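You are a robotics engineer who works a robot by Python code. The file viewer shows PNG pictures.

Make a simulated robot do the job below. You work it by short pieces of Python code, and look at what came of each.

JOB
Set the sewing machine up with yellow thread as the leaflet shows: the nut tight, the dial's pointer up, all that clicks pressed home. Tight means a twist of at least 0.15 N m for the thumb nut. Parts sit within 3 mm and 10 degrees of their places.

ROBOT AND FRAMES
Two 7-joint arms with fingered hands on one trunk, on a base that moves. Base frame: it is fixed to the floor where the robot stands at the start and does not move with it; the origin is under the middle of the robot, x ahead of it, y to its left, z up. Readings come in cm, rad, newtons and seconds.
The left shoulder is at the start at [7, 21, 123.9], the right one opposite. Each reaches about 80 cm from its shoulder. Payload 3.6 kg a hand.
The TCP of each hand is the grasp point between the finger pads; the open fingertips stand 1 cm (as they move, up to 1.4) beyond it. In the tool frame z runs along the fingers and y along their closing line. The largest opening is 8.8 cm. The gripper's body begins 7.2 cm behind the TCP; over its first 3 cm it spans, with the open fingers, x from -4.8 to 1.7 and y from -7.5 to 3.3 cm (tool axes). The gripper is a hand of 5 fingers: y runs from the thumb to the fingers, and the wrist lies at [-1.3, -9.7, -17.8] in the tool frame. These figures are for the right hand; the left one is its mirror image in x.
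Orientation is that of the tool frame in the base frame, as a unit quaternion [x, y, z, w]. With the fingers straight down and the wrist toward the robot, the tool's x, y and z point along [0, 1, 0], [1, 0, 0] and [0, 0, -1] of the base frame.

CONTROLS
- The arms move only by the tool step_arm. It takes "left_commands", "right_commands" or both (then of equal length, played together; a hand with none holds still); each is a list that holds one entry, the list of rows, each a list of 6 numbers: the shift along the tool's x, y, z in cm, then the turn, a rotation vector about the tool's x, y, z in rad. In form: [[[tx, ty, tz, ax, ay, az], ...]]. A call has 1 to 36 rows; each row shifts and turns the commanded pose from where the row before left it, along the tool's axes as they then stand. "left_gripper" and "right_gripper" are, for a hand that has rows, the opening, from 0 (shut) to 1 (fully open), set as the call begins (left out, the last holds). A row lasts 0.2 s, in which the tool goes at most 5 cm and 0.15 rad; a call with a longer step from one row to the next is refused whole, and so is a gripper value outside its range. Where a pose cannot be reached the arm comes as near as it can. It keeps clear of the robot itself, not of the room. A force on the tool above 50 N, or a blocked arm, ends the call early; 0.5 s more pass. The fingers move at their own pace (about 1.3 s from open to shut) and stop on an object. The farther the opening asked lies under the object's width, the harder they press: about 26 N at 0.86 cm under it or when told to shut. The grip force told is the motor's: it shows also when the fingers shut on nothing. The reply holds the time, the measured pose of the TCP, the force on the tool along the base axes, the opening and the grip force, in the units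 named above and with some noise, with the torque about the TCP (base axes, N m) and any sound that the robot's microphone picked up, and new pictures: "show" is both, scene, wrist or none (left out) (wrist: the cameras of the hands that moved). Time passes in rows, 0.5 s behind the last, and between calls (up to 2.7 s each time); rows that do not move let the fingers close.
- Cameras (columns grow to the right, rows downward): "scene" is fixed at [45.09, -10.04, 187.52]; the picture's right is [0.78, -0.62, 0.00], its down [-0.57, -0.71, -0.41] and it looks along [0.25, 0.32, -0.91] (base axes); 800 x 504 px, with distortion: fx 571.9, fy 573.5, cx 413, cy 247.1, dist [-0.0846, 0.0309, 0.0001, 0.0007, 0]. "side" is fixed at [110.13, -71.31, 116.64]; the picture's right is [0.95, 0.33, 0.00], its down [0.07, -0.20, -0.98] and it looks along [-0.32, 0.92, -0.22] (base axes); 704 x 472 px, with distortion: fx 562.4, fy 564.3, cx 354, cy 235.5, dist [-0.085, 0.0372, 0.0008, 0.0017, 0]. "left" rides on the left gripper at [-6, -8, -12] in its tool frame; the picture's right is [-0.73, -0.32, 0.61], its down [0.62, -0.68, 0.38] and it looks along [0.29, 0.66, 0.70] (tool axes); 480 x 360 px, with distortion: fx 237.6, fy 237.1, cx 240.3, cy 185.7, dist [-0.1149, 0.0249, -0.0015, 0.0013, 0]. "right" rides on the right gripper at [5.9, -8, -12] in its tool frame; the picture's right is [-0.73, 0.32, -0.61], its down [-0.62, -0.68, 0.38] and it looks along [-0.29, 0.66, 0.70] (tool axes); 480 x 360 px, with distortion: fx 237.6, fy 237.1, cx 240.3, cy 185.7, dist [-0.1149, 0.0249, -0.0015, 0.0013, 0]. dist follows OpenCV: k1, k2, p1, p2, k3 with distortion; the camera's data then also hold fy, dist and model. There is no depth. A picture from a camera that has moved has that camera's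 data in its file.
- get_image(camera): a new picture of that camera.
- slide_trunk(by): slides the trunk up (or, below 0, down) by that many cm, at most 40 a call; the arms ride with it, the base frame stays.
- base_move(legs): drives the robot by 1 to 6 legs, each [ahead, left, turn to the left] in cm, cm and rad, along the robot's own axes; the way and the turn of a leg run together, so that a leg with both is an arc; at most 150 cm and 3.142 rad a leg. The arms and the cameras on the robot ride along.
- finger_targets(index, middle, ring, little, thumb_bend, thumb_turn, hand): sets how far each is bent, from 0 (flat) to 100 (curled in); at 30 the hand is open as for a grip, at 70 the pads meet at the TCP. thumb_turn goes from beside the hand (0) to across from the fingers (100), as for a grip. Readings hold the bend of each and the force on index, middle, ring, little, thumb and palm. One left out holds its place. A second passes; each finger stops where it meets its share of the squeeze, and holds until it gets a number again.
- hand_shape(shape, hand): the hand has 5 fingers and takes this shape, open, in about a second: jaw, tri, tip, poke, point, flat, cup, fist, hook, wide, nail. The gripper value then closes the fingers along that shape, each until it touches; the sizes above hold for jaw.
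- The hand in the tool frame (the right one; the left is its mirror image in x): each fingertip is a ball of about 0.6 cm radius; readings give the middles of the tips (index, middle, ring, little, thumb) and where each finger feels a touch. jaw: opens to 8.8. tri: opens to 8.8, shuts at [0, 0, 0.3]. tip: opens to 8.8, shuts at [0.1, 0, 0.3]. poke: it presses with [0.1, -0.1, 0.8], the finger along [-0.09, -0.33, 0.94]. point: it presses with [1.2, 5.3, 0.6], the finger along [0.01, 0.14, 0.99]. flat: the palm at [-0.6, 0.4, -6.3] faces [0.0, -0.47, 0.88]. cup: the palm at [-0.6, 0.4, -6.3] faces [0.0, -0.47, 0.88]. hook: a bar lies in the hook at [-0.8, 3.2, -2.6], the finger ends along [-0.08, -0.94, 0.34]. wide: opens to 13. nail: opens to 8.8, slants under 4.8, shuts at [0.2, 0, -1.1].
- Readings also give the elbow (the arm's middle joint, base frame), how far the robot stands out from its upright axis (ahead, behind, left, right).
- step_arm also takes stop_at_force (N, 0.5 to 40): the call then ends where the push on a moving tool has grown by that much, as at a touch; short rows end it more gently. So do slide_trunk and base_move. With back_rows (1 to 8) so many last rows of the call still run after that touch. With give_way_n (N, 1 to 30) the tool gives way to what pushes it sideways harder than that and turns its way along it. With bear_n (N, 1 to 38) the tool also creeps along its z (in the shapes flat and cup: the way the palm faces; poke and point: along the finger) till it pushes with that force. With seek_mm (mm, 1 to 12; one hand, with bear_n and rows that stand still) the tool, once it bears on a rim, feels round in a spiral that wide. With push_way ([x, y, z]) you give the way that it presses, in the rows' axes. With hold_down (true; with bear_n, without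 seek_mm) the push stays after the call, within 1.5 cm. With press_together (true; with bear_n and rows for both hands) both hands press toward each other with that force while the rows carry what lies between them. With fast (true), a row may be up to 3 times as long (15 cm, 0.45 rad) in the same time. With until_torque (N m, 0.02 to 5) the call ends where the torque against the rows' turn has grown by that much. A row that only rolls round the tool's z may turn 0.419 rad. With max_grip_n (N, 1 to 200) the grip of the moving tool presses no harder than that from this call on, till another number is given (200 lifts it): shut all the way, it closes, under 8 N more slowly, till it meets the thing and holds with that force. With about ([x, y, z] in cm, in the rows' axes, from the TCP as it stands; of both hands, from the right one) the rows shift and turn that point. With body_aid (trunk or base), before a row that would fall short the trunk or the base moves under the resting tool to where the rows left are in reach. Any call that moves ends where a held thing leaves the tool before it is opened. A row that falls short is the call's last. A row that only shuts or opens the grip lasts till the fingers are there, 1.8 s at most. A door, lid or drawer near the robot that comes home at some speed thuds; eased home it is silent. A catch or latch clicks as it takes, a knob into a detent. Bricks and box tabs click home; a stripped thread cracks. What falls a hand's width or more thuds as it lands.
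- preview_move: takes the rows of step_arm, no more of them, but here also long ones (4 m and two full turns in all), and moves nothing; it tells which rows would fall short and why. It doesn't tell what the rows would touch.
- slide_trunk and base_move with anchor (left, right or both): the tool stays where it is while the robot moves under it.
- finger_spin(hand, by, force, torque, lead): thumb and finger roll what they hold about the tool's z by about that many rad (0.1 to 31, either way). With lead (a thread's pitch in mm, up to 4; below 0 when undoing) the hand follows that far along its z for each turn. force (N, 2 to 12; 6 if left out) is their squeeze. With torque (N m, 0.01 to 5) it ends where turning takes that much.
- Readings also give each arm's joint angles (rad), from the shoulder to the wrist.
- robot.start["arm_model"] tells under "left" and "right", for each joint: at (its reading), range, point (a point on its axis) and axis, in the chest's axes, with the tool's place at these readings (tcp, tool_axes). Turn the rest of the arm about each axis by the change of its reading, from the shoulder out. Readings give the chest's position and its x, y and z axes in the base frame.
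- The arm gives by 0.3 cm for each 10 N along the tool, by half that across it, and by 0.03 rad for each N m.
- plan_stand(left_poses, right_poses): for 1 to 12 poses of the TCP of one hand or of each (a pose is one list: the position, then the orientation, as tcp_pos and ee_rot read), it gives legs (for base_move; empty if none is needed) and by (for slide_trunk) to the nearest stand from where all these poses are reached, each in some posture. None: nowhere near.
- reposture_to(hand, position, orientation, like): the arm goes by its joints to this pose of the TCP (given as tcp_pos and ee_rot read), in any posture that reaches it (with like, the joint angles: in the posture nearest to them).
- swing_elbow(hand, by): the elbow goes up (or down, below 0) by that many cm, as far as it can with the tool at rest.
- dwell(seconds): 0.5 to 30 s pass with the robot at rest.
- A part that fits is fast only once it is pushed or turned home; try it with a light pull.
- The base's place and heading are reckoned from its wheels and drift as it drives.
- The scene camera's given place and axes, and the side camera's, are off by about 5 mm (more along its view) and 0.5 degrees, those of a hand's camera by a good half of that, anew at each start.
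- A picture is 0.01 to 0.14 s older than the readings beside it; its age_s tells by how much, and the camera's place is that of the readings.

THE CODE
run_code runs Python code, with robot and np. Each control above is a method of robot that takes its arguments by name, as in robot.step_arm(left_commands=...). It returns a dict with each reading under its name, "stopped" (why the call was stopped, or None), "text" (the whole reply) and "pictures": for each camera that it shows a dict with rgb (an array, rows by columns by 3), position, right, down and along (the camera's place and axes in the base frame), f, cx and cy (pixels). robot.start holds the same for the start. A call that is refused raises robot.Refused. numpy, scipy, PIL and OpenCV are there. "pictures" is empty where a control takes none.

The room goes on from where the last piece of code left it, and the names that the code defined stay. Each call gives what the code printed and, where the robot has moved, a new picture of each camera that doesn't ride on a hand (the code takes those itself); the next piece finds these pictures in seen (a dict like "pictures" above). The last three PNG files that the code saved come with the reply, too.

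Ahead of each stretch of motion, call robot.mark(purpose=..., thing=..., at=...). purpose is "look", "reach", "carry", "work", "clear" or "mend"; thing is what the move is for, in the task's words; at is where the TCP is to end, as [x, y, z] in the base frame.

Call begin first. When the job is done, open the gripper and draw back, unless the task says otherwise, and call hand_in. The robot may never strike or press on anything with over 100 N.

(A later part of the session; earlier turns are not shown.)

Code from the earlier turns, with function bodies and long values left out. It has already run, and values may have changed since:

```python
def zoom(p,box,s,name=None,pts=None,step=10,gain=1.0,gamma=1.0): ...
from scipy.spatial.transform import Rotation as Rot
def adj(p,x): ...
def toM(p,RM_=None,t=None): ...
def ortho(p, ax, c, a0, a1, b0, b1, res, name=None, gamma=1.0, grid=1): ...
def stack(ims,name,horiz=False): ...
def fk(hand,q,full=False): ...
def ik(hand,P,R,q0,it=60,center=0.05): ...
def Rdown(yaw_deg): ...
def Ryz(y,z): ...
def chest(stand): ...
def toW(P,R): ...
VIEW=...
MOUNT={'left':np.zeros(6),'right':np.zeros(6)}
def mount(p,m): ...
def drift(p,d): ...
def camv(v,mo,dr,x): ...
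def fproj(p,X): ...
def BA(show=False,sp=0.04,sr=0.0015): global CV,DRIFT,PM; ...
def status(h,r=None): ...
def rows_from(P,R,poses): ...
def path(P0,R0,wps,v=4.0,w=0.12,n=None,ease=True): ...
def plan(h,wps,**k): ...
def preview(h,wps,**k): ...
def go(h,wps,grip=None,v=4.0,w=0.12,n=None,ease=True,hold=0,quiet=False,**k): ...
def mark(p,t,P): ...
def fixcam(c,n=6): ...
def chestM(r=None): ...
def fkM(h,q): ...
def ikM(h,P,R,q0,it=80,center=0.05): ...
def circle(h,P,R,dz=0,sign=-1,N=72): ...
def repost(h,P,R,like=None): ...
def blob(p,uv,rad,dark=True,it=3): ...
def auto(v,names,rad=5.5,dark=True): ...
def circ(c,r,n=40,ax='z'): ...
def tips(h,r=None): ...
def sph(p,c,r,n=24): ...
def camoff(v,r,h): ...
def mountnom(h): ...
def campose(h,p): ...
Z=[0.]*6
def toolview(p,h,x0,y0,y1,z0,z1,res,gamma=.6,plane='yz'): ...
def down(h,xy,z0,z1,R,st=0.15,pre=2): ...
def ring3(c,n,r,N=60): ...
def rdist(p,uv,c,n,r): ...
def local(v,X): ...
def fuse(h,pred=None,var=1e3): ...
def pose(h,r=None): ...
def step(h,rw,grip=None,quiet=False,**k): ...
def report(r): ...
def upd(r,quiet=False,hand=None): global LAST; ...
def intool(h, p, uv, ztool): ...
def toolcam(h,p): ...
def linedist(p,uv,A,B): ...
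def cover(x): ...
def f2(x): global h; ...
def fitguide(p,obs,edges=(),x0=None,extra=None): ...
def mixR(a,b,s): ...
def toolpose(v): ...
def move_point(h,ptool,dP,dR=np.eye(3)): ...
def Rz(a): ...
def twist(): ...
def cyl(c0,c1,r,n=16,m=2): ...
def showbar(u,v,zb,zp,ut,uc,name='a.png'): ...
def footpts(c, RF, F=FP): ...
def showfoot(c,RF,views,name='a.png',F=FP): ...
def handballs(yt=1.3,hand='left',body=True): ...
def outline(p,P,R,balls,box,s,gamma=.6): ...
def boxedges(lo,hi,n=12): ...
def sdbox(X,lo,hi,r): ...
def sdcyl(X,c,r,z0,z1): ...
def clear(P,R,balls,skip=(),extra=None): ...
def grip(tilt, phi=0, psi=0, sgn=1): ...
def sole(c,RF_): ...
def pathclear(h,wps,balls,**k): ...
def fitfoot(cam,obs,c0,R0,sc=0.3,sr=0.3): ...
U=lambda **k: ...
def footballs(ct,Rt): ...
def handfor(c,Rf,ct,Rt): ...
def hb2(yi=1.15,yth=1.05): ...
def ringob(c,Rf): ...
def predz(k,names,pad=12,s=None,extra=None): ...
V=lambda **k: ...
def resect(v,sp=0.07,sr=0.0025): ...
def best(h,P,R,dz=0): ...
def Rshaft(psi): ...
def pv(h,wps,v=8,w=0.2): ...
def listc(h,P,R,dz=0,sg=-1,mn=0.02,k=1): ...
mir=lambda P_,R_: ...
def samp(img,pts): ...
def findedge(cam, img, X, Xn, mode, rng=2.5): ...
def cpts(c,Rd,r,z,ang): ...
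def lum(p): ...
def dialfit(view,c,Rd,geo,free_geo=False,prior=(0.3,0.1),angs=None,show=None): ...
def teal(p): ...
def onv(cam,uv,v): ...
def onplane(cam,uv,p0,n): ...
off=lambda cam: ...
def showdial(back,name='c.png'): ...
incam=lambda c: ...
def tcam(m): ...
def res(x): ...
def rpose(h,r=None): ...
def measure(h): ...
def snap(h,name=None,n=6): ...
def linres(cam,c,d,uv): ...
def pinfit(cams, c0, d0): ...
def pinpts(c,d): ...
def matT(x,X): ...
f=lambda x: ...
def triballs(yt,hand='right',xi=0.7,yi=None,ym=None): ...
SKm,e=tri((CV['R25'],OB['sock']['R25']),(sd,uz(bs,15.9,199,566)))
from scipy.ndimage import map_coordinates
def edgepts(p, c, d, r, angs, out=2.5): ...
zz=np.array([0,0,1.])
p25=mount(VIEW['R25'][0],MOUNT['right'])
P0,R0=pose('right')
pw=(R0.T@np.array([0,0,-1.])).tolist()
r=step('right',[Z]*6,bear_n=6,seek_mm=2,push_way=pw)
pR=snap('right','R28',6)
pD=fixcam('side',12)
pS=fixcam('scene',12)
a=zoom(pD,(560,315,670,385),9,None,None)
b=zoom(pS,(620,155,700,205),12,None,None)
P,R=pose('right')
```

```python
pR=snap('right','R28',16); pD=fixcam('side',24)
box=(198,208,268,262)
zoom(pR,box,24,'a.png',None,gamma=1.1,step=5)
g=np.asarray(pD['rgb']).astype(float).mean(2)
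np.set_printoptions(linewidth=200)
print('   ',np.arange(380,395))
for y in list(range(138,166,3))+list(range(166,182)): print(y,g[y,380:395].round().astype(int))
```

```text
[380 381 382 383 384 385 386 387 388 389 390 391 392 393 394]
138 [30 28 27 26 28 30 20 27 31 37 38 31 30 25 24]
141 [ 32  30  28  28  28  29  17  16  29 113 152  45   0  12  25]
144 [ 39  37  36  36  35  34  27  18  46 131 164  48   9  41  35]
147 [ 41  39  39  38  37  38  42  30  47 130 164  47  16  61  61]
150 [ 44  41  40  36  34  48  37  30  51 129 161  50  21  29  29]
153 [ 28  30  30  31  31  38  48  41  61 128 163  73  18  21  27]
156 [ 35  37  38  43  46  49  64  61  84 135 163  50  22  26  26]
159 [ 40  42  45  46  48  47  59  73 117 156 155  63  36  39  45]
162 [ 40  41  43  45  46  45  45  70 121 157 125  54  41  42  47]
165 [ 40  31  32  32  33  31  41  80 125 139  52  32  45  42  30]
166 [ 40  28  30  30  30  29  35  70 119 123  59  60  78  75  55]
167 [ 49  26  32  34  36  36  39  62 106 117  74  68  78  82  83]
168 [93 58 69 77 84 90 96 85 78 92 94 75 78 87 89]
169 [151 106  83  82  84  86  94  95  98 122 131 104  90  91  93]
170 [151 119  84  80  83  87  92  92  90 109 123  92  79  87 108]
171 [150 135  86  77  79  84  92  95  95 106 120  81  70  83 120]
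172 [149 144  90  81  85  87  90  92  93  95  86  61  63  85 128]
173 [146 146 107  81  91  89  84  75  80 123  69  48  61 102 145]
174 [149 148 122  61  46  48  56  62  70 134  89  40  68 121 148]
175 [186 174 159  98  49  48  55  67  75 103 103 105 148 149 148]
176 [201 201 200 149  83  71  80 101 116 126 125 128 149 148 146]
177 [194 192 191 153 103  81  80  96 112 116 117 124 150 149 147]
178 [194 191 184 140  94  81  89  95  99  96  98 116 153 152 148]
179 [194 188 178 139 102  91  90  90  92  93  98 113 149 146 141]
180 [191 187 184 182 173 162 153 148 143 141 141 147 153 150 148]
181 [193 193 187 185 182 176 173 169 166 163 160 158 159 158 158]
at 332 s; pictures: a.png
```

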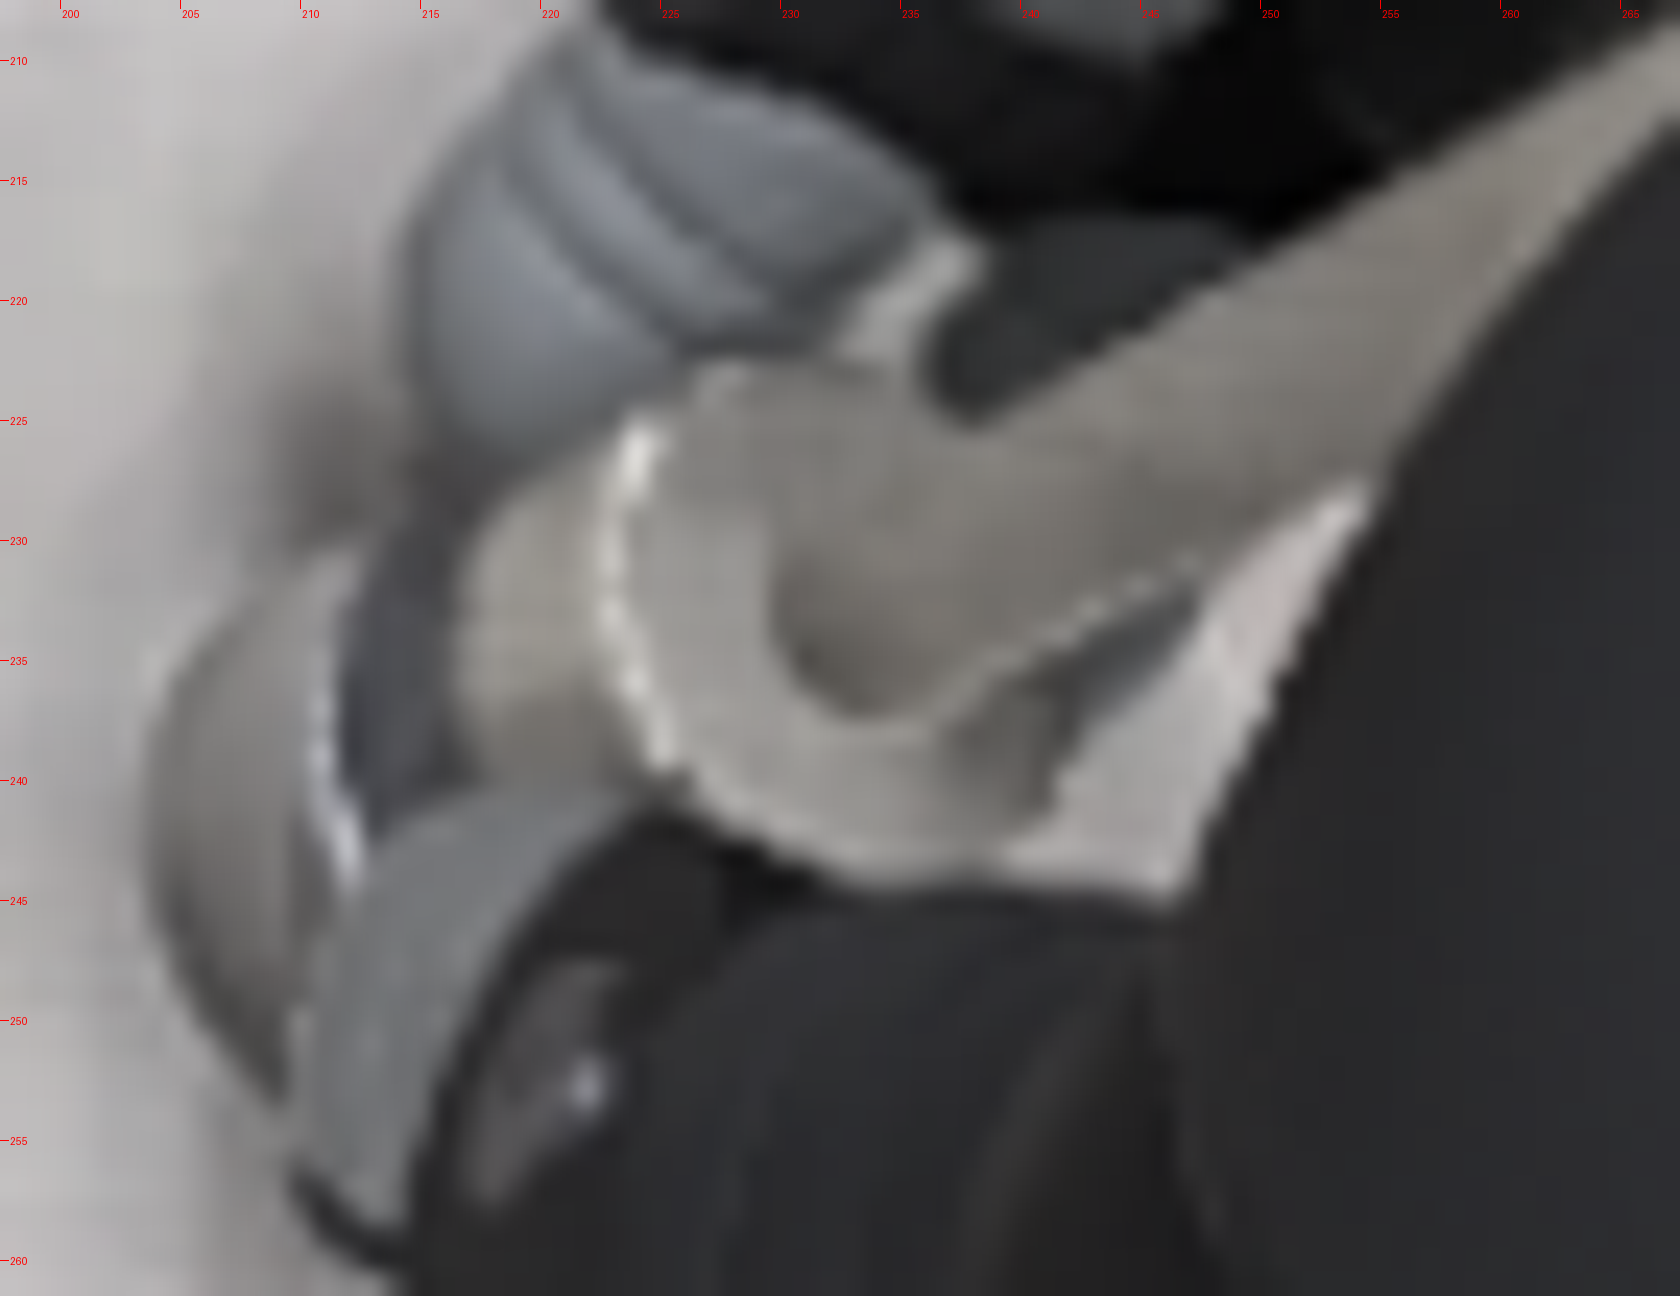

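```python
P0,R0=pose('right')
mark('mend','spool pin',P0+[0,0,0.8])
r=step('right',rows_from(P0,R0,[(P0+[0,0,z],R0) for z in (0.2,0.5,0.8)]))
pR=snap('right','R29',16); pD=fixcam('side',24)
a=zoom(pR,(190,208,268,262),14,None,None,gamma=1.0,step=5)
b=zoom(pD,(372,150,402,184),22,None,None,gamma=0.8,step=5)
stack([a,b],'a.png',True)
g=np.asarray(pD['rgb']).astype(float).mean(2)
print('   ',np.arange(380,395))
for y in list(range(138,162,3))+list(range(162,182)): print(y,g[y,380:395].round().astype(int))
```

```text
right P [ 31.11  82.02 105.82] y [-0.638, 0.765, 0.086] z [-0.051, 0.069, -0.996] F [ 0.56 -0.04 -0.8 ] M [-0.   -0.01  0.  ] w 0.81 grip 7.1 ff [3.5, 2.8, 0.0, 0.1, 5.3, 0.2] q [1.21, 0.37, -1.3, 1.39, 0.99, -0.93, 0.32]
  t=332.8 stopped: None []
  meas-pred [ 0.31  0.1  -0.29]
    [380 381 382 383 384 385 386 387 388 389 390 391 392 393 394]
138 [ 34  31  29  28  28  28  28  30  19  36 128 162  71  10   3]
141 [ 38  37  36  35  34  33  33  32  22  40 136 162  84  20  22]
144 [ 39  39  38  37  37  36  35  39  38  49 140 161  89  28  45]
147 [ 46  48  46  43  41  36  37  56  49  54 140 159 108  35  27]
150 [ 28  29  30  31  31  31  35  65  45  51 139 159 120  35  18]
153 [ 46  28  30  34  40  45  47  49  40  51 139 160  73  15  12]
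156 [ 62  34  40  42  44  46  48  48  47  62 140 160 113  44  34]
159 [118  47  37  41  43  44  46  47  59  85 145 157  72  36  38]
162 [156  53  32  36  34  30  33  36  61 108 153  55  20  27  27]
163 [158  52  28  33  33  32  32  35  66 117 155  48  49  72  69]
164 [155  66  26  29  31  32  31  32  54 108 145  55  72  89  85]
165 [154 106  56  47  55  56  56  58  71 109 144  63  70  85  84]
166 [151 139 112  81  84  85  87  90  95  95  98  67  80  86  89]
167 [149 151 134  87  82  86  88  91 100 101 100 114 116  85  87]
168 [150 150 139  97  81  83  85  94 102 103 106 118 115  75  81]
169 [149 150 143 107  85  86  88  91  99 103 107 116 110  64  77]
170 [149 149 147 117  84  83  91  93  96  92 106 108 100  59  78]
171 [148 149 150 129  80  68  78  79  85  83 122 100  64  51  90]
172 [148 147 150 146  85  49  53  55  54  67 138 141 120 119 135]
173 [146 146 147 150 117  67  61  55  37  63 138 153 150 149 149]
174 [149 146 146 147 146 139 146 113  63  89 141 147 148 147 147]
175 [187 173 164 146 129 134 126  98 110 122 125 126 147 147 147]
176 [203 202 199 161 121 131 136 118 120 127 123 126 148 146 146]
177 [199 198 197 154 107 105 107 105 107 112 115 123 157 154 149]
178 [199 198 192 142  94  86  89  90  90  92  96 116 161 160 156]
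179 [199 199 190 143 102  93  90  88  86  91  97 114 158 154 151]
180 [198 197 198 198 191 184 177 166 156 151 149 156 160 157 155]
181 [200 199 200 201 200 197 194 184 177 172 170 168 169 168 166]
at 333 s; pictures: scene, side, a.png
```

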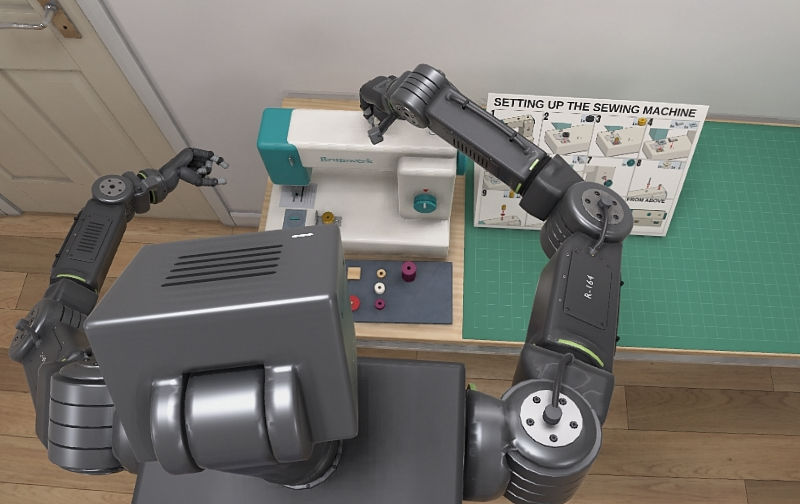

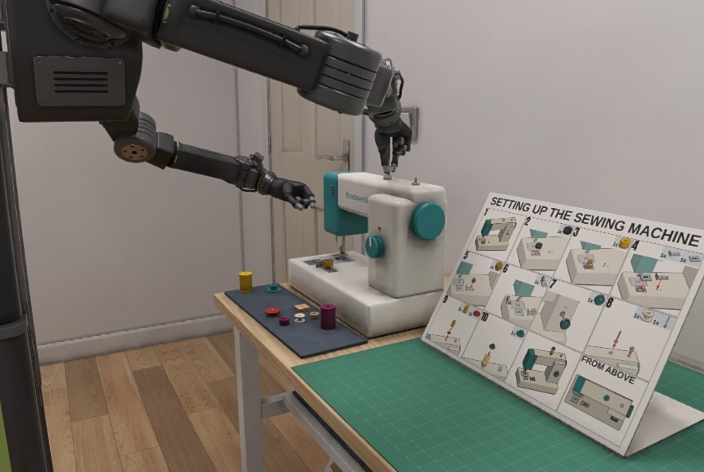

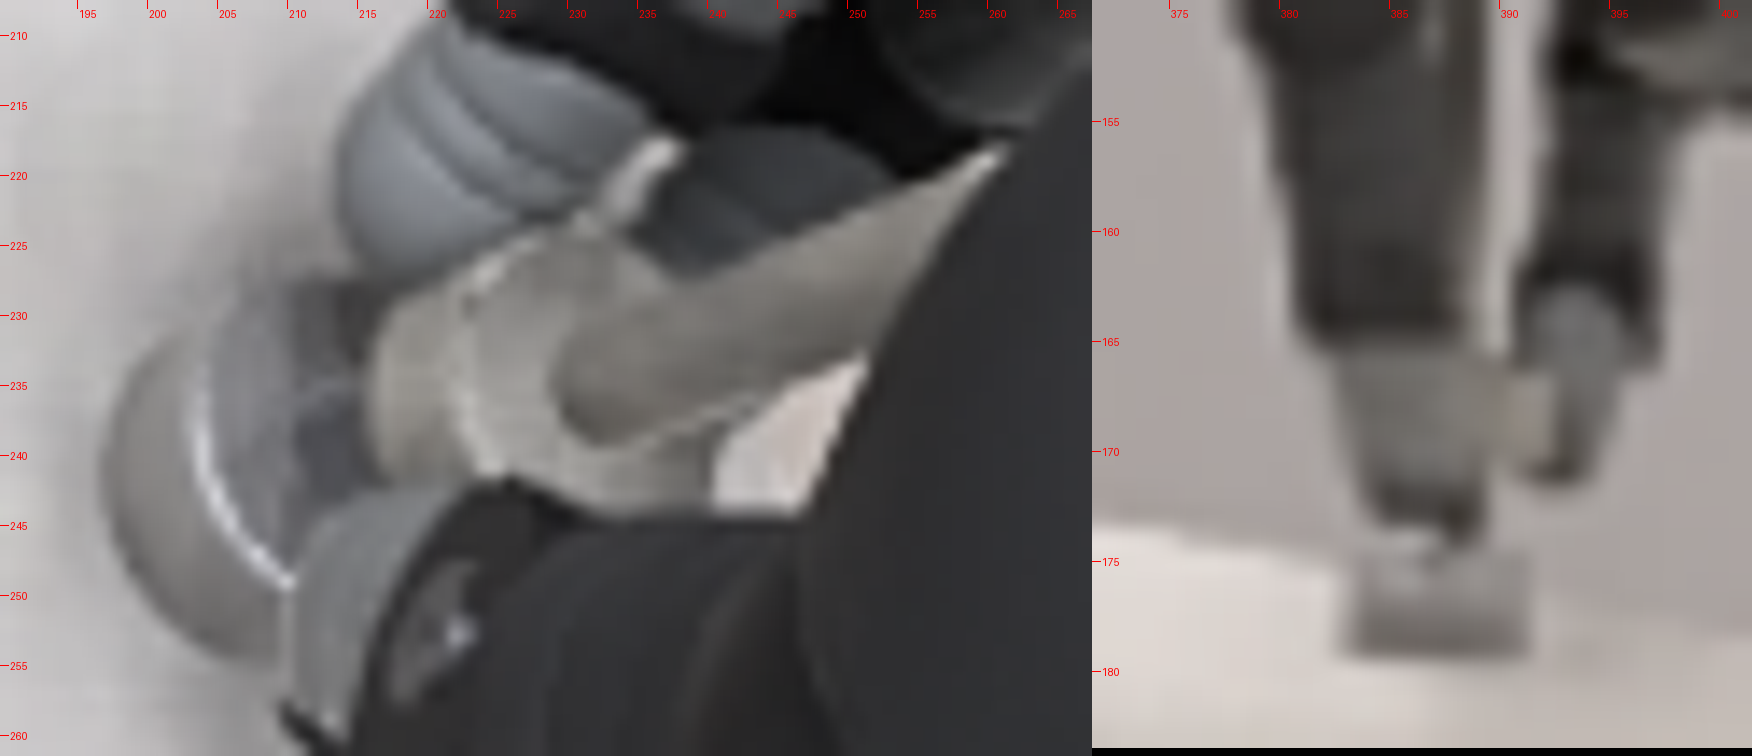

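```python
print(r['text'][r['text'].find('right_tcp'):])
def lineedges(p,x0,x1,yfun,half=3.0):
    g=np.asarray(p['rgb']).astype(float).mean(2); out=[]
    for x in range(x0,x1):
        s=np.linspace(-half,half,61); y0=yfun(x); pr=map_coordinates(g,[y0+s,np.full(61,x)],order=3); gr=np.abs(np.gradient(pr)); out.append((x,y0+s[gr.argmax()]))
    return np.array(out)
p27=mount(VIEW['R27'][0],MOUNT['right']); p28=mount(VIEW['R28'][0],MOUNT['right']); p29=mount(VIEW['R29'][0],MOUNT['right'])
for nm,p,f,x1 in [('R27',p27,lambda x:226.5-0.48*(x-238),262),('R28',p28,lambda x:225.2-0.58*(x-238),266),('R29',p29,lambda x:227-0.48*(x-240),255)]:
    e=lineedges(p,241,x1,f,2.0); k=np.polyfit(e[:,0],e[:,1],1); print(nm,'upper edge slope',k[0].round(3),'y at 240',np.polyval(k,240).round(2),'rms',np.std(e[:,1]-np.polyval(k,e[:,0])).round(2))
    # upper edge of an upright rod over the socket
    C=p['position']; nrm=np.cross(zz,SKm-C); nrm/=np.linalg.norm(nrm)
    for sg in (1,-1):
        q=fproj(p,np.array([SKm+sg*0.33*nrm+[0,0,z] for z in (0,2.0,4.0)])); kk=np.polyfit(q[:,0],q[:,1],1); print('   upright',sg,kk[0].round(3),np.polyval(kk,240).round(2),q.round(1).tolist())
a=zoom(p29,(190,195,285,265),16,'a.png',np.r_[fproj(p29,np.array([SKm+[0,0,z] for z in np.arange(-0.75,7,0.25)])),fproj(p29,ring3(SKm-0.72*zz,zz,0.88,36))],gamma=0.9,step=5)
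```

```text
right_tcp_pos: [77.56, 40.98, 105.88]
right_ee_rot: [0.014, 0.999, 0.043, 0.003]
right_wrist_force: [0.4, -0.4, -0.8]
right_moment: [-0.01, -0.01, 0.0]
right_width: 0.81
right_finger_force: 7.1
right_shape: tri
right_bend: [70.0, 67.0, 100.0, 100.0, 63.0, 100.0]
right_finger forces: [3.5, 2.8, 0.0, 0.1, 5.3, 0.2]
right_fingertips: [[0.84, 0.6, 0.3], [-0.82, 0.88, 0.39], [-2.11, -0.49, -5.55], [-3.1, -0.5, -5.84], [-0.07, -1.44, 0.21]]
right_touch: [[0.52, 0.34, 0.21], [-0.52, 0.5, 0.25], -, -, [-0.09, -0.9, 0.17]]
right_joint angles: [1.206, 0.374, -1.297, 1.386, 0.99, -0.93, 0.325]
right_elbow: [82.4, 0.34, 122.37]
right joints allow a turn about the tool's z of: [1.92, -1.047]
trunk travel left (down, up): [-85.6, 8.4]
robot x, y, heading: [36.71, -5.69, 0.848]
stands out: [66.5, 26.7, 51.6, 36.8]
chest position: [37.06, -5.69, 132.01]
chest axes: [[0.6618, 0.7497, -0.0031], [-0.7497, 0.6618, -0.001], [0.0013, 0.0029, 1.0]]
R27 upper edge slope -0.479 y at 240 224.96 rms 0.22
   upright 1 -0.506 224.37 [[214.9, 237.1], [232.8, 228.1], [254.0, 217.3]]
   upright -1 -0.455 236.18 [[218.9, 245.8], [237.2, 237.5], [259.0, 227.5]]
R28 upper edge slope -0.586 y at 240 224.2 rms 0.14
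   upright 1 -0.507 226.12 [[219.3, 236.6], [237.9, 227.2], [260.1, 215.9]]
   upright -1 -0.456 237.9 [[223.4, 245.5], [242.5, 236.8], [265.2, 226.4]]
R29 upper edge slope -0.437 y at 240 227.15 rms 0.18
   upright 1 -0.535 218.66 [[210.2, 234.6], [227.6, 225.3], [248.2, 214.2]]
   upright -1 -0.482 230.8 [[214.4, 243.1], [232.2, 234.6], [253.4, 224.3]]
at 333 s; pictures: a.png
```

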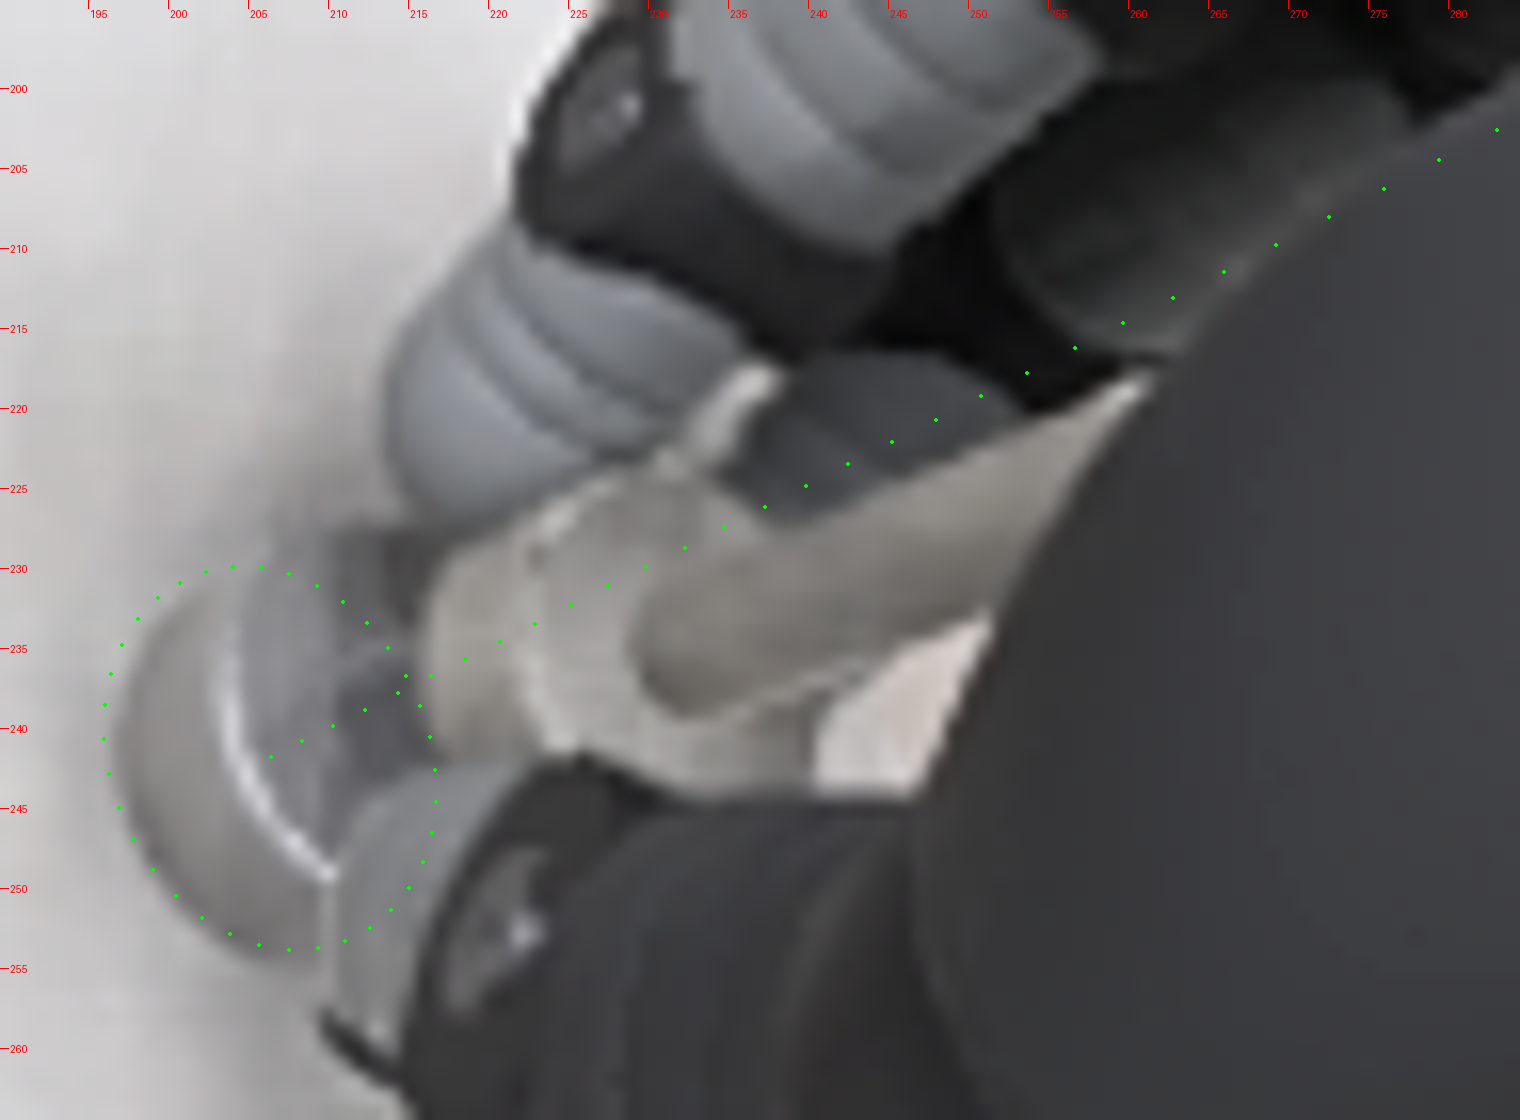

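```python
P0,R0=pose('right')
stub=np.array([SKm[0]+0.30,SKm[1]+0.04,104.32])
dR=Rot.from_rotvec([0,-0.03,0]).as_matrix()
R1=dR@R0; P1=stub+np.array([-0.30,-0.04,0.05])+dR@(P0-stub)
print(P1-P0)
mark('mend','spool pin',P1)
r=step('right',rows_from(P0,R0,[((P0+P1)/2,mixR(R0,R1,0.5)),(P1,R1)])+[Z],grip=0,max_grip_n=13)
print(r['right_fingertips'],r['right_touch'])
pR=snap('right','R30',16); pD=fixcam('side',24)
a=zoom(pR,(190,205,268,262),14,None,np.r_[fproj(pR,np.array([SKm+[0,0,z] for z in np.arange(-0.75,7,0.25)])),fproj(pR,ring3(SKm-0.72*zz,zz,0.88,36))],gamma=1.0,step=5)
b=zoom(pD,(372,150,402,184),22,None,None,gamma=0.8,step=5)
stack([a,b],'a.png',True)
g=np.asarray(pD['rgb']).astype(float).mean(2)
print('   ',np.arange(380,395))
for y in list(range(138,162,6))+list(range(162,180)): print(y,g[y,380:395].round().astype(int))
e=lineedges(pR,241,258,lambda x:225-0.5*(x-240),2.5); k=np.polyfit(e[:,0],e[:,1],1); print(k[0],np.polyval(k,240))
```

```text
[-0.34 -0.04  0.04]
right P [ 30.75  82.   105.85] y [-0.64, 0.765, 0.068] z [-0.024, 0.068, -0.997] F [ 1.13 -0.07 -0.8 ] M [-0.   -0.01  0.05] w 0.63 grip 12.8 ff [7.1, 8.0, 0.1, 0.0, 12.1, 0.0] q [1.22, 0.36, -1.31, 1.38, 0.98, -0.95, 0.33]
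  t=333.6 stopped: None []
  meas-pred [-0.02  0.04 -0.02]
[[0.73, 0.51, 0.29], [-0.71, 0.92, 0.45], [-2.11, -0.49, -5.55], [-3.1, -0.5, -5.84], [0.03, -1.22, 0.17]] [[0.55, 0.37, 0.32], [-0.61, 0.65, 0.39], None, None, [-0.02, -0.83, 0.15]]
    [380 381 382 383 384 385 386 387 388 389 390 391 392 393 394]
138 [32 30 29 29 31 31 11 28 32 87 92 24  1  9 12]
144 [ 40  38  37  38  39  37  11  28  33 103 141  40  28  53  53]
150 [ 29  30  30  30  31  36  17  29  37 108 163  49  20  32  37]
156 [ 38  41  43  44  46  46  44  44  63 127 163  57  32  35  37]
162 [ 47  32  33  33  33  30  38  69  76 120  51  20  30  30  27]
163 [49 28 30 31 31 29 30 58 71 93 40 48 75 62 37]
164 [56 30 34 36 40 42 42 58 59 68 53 69 87 83 71]
165 [93 71 62 66 74 79 82 82 59 95 78 70 80 82 86]
166 [146 118  82  82  85  85  91  96  80 111 104  98  85  85  88]
167 [151 120  85  84  84  83  92 105 109 121 129 124  86  87  98]
168 [152 119  86  85  87  89  94 101 109 114 125 121  74  85 107]
169 [150 121  85  81  81  84  91 104 106 116 125 120  72  83 121]
170 [150 144  98  79  78  77  84  95  95 115 105  90  63  85 131]
171 [148 149 130  81  55  53  60  75  79 126  90  48  53  88 141]
172 [146 149 147 101  55  54  52  47  73 138 138 111 114 131 149]
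173 [146 146 148 140 113 115  92  43  77 138 154 149 149 149 149]
174 [149 145 145 146 146 149 130  72  99 145 149 145 148 147 147]
175 [186 172 163 145 128 132 119  68  87 126 125 120 146 147 147]
176 [201 199 197 159 119 130 139 119 122 128 123 126 147 147 146]
177 [197 192 192 152 107 105 107 108 112 114 114 124 153 151 148]
178 [196 189 186 140  94  88  91  93  95  94  96 116 156 154 153]
179 [195 193 180 138 101  93  90  89  90  92  96 113 152 149 151]
-0.45159313725489986 226.71629901960773
at 334 s; pictures: scene, side, a.png
```

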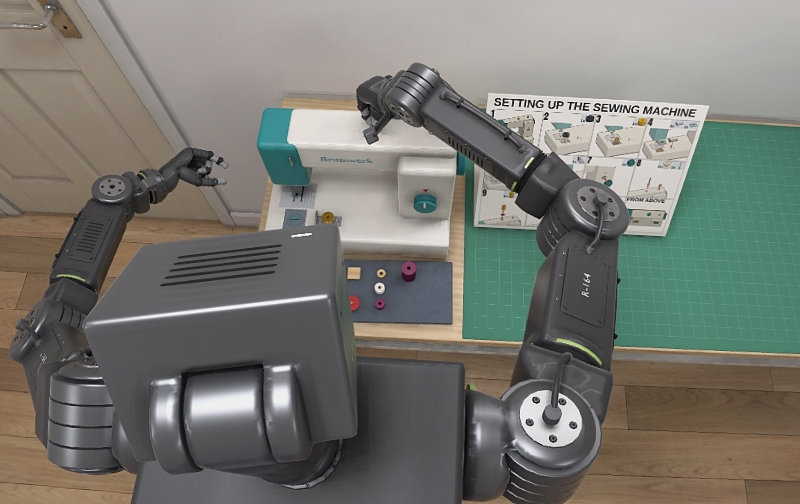

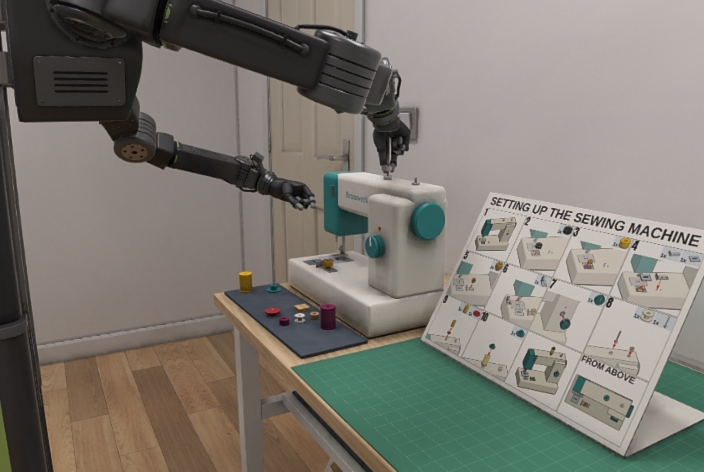

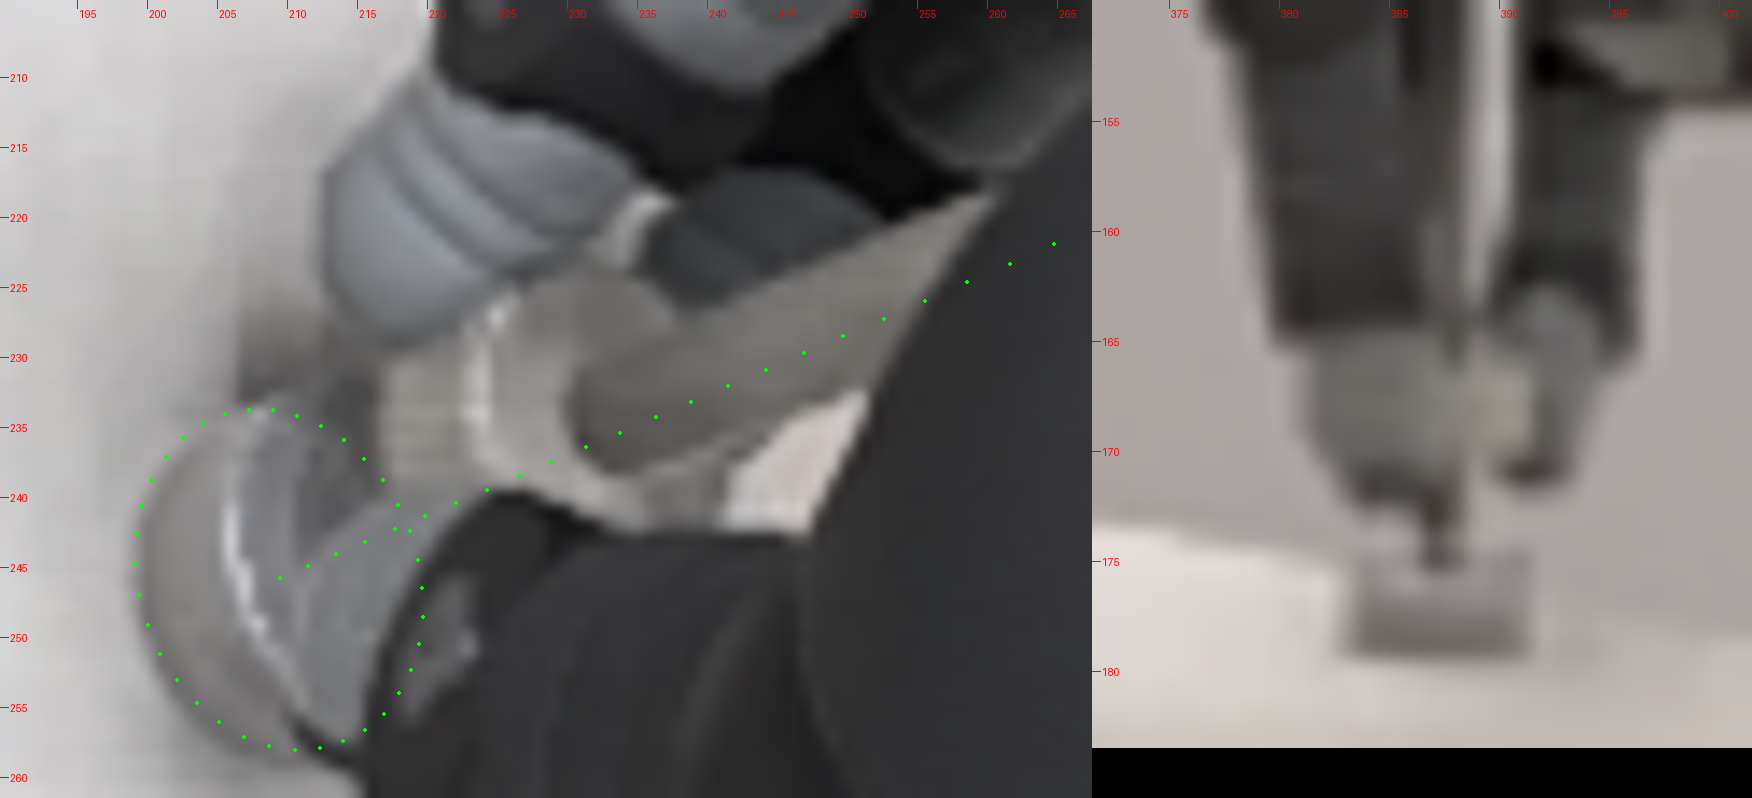

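```python
P0,R0=pose('right')
Pa=P0+np.array([0.12,-0.06,0])
mark('work','spool pin',Pa+[0,0,-1.0])
r=step('right',rows_from(P0,R0,[(Pa,R0)]+[(Pa+[0,0,-z],R0) for z in np.arange(0.1,1.21,0.1)]),stop_at_force=4)
print(pose('right')[0]-P0, r['right_fingertips'],r['right_touch'])
print([l for l in r['text'].split('\n') if 'heard' in l or 'stop' in l])
pR=snap('right','R31',12); pD=fixcam('side',16)
a=zoom(pR,(190,205,268,262),14,None,np.r_[fproj(pR,np.array([SKm+[0,0,z] for z in np.arange(-0.75,7,0.25)])),fproj(pR,ring3(SKm-0.72*zz,zz,0.88,36))],gamma=1.0,step=5)
b=zoom(pD,(372,150,402,184),22,None,None,gamma=0.8,step=5)
stack([a,b],'a.png',True)
```

```text
right P [ 30.88  81.98 105.45] y [-0.64, 0.766, 0.068] z [-0.025, 0.068, -0.997] F [ 1.4  -1.43  0.6 ] M [ 0.01 -0.02 -0.03] w 0.69 grip 12.9 ff [8.2, 8.8, 0.0, 0.1, 12.7, 0.1] q [1.21, 0.36, -1.31, 1.37, 0.97, -0.95, 0.33]
  t=336.0 stopped: stopped in row 10 (right hand): the force on the tool changed by as much as was asked; the commanded pose now lies on the row's line, as far along as the tool got []
  meas-pred [0.   0.04 0.79]
[ 0.12 -0.02 -0.41] [[0.73, 0.51, 0.29], [-0.62, 0.8, 0.24], [-2.11, -0.49, -5.55], [-3.1, -0.5, -5.84], [0.08, -1.31, 0.32]] [[0.48, 0.29, 0.32], [-0.55, 0.54, 0.28], None, None, [0.11, -0.92, 0.25]]
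["stopped in row 10 (right hand): the force on the tool changed by as much as was asked; the commanded pose now lies on the row's line, as far along as the tool got"]
at 336 s; pictures: scene, side, a.png
```

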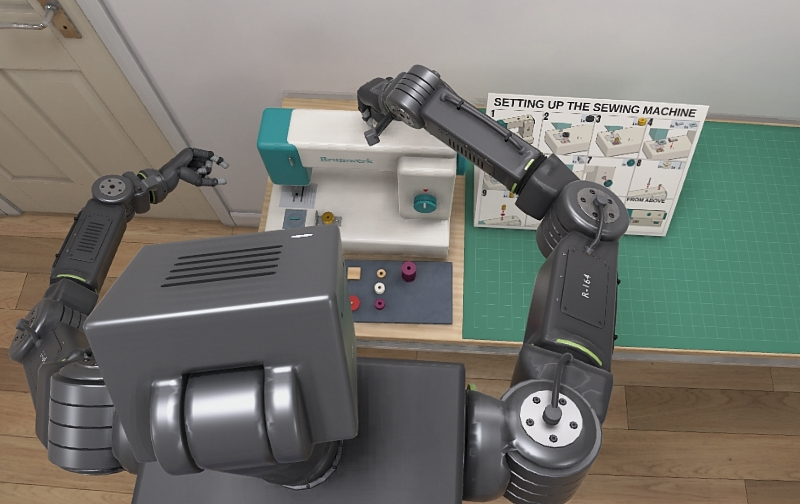

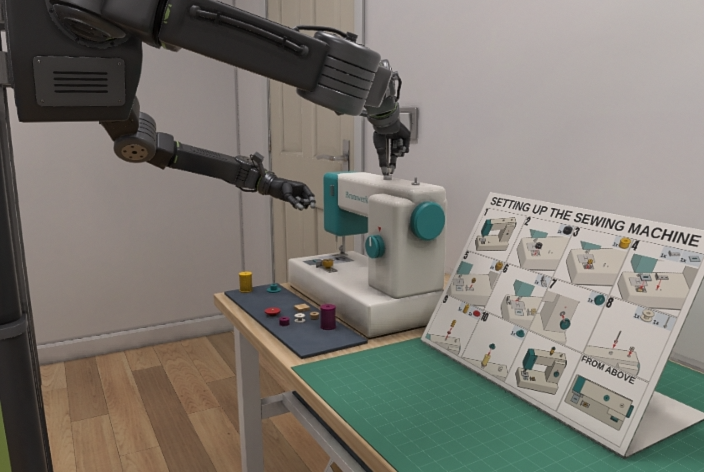

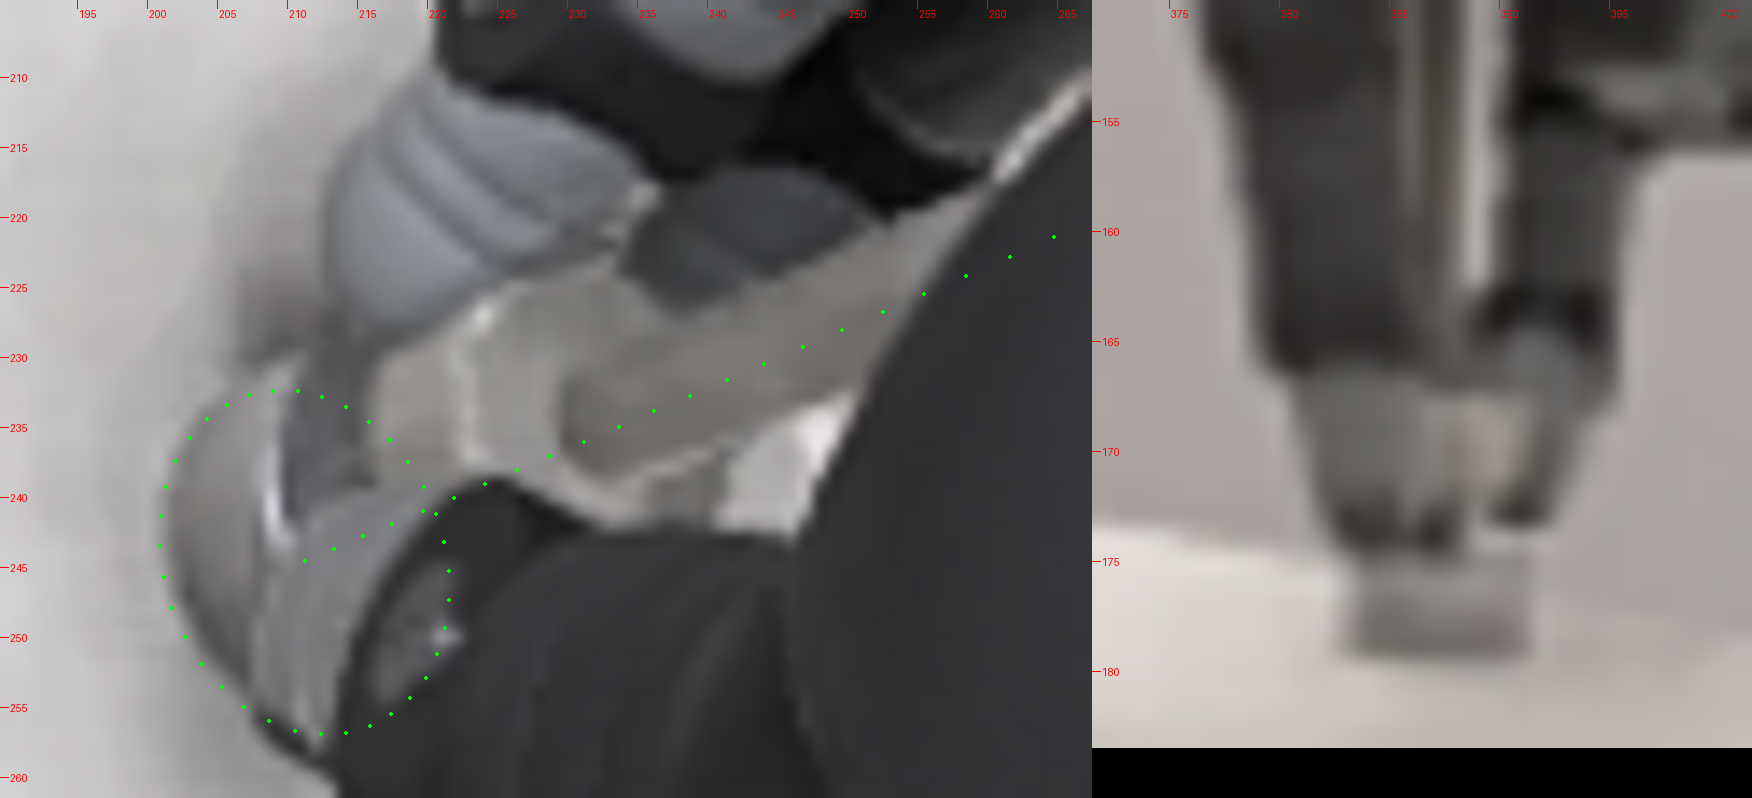

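```python
P0,R0=pose('right')
pw=(R0.T@np.array([0,0,-1.])).tolist()
d=R0.T@np.array([0.07,-0.08,0])
r=step('right',[[*d,0,0,0]]+[Z]*5,bear_n=11,push_way=pw)
print(pose('right')[0]-P0, r['right_fingertips'],r['right_touch'])
print([l for l in r['text'].split('\n') if 'heard' in l or 'stop' in l or 'mean' in l or 'chest' in l])
pR=snap('right','R32',12); pD=fixcam('side',16)
a=zoom(pR,(190,205,268,262),14,None,None,gamma=1.0,step=5)
b=zoom(pD,(372,150,402,184),22,None,None,gamma=0.8,step=5)
stack([a,b],'a.png',True)
```

```text
right P [ 30.87  81.73 105.23] y [-0.641, 0.764, 0.072] z [-0.021, 0.076, -0.997] F [-1.97  0.26  8.8 ] M [ 0.02 -0.01  0.01] w 0.72 grip 12.8 ff [6.5, 8.3, 0.0, 0.0, 11.9, 0.1] q [1.2, 0.36, -1.31, 1.38, 0.96, -0.94, 0.33]
  t=337.9 stopped: None []
  meas-pred [-0.08 -0.17 -0.21]
[-0.01 -0.25 -0.21] [[0.73, 0.51, 0.29], [-0.97, 0.86, 0.31], [-2.11, -0.49, -5.55], [-3.1, -0.5, -5.84], [0.13, -1.11, 0.21]] [[0.53, 0.27, 0.35], [-0.72, 0.58, 0.41], None, None, [-0.01, -0.82, 0.15]]
['left_mean force: [0.07, 0.03, -0.11]', 'right_mean force: [0.65, 1.93, 8.97]', 'chest position: [36.98, -5.86, 132.11]', 'chest axes: [[0.6617, 0.7498, -0.0017], [-0.7498, 0.6617, -0.0013], [0.0002, 0.0022, 1.0]]']
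at 338 s; pictures: scene, side, a.png
```

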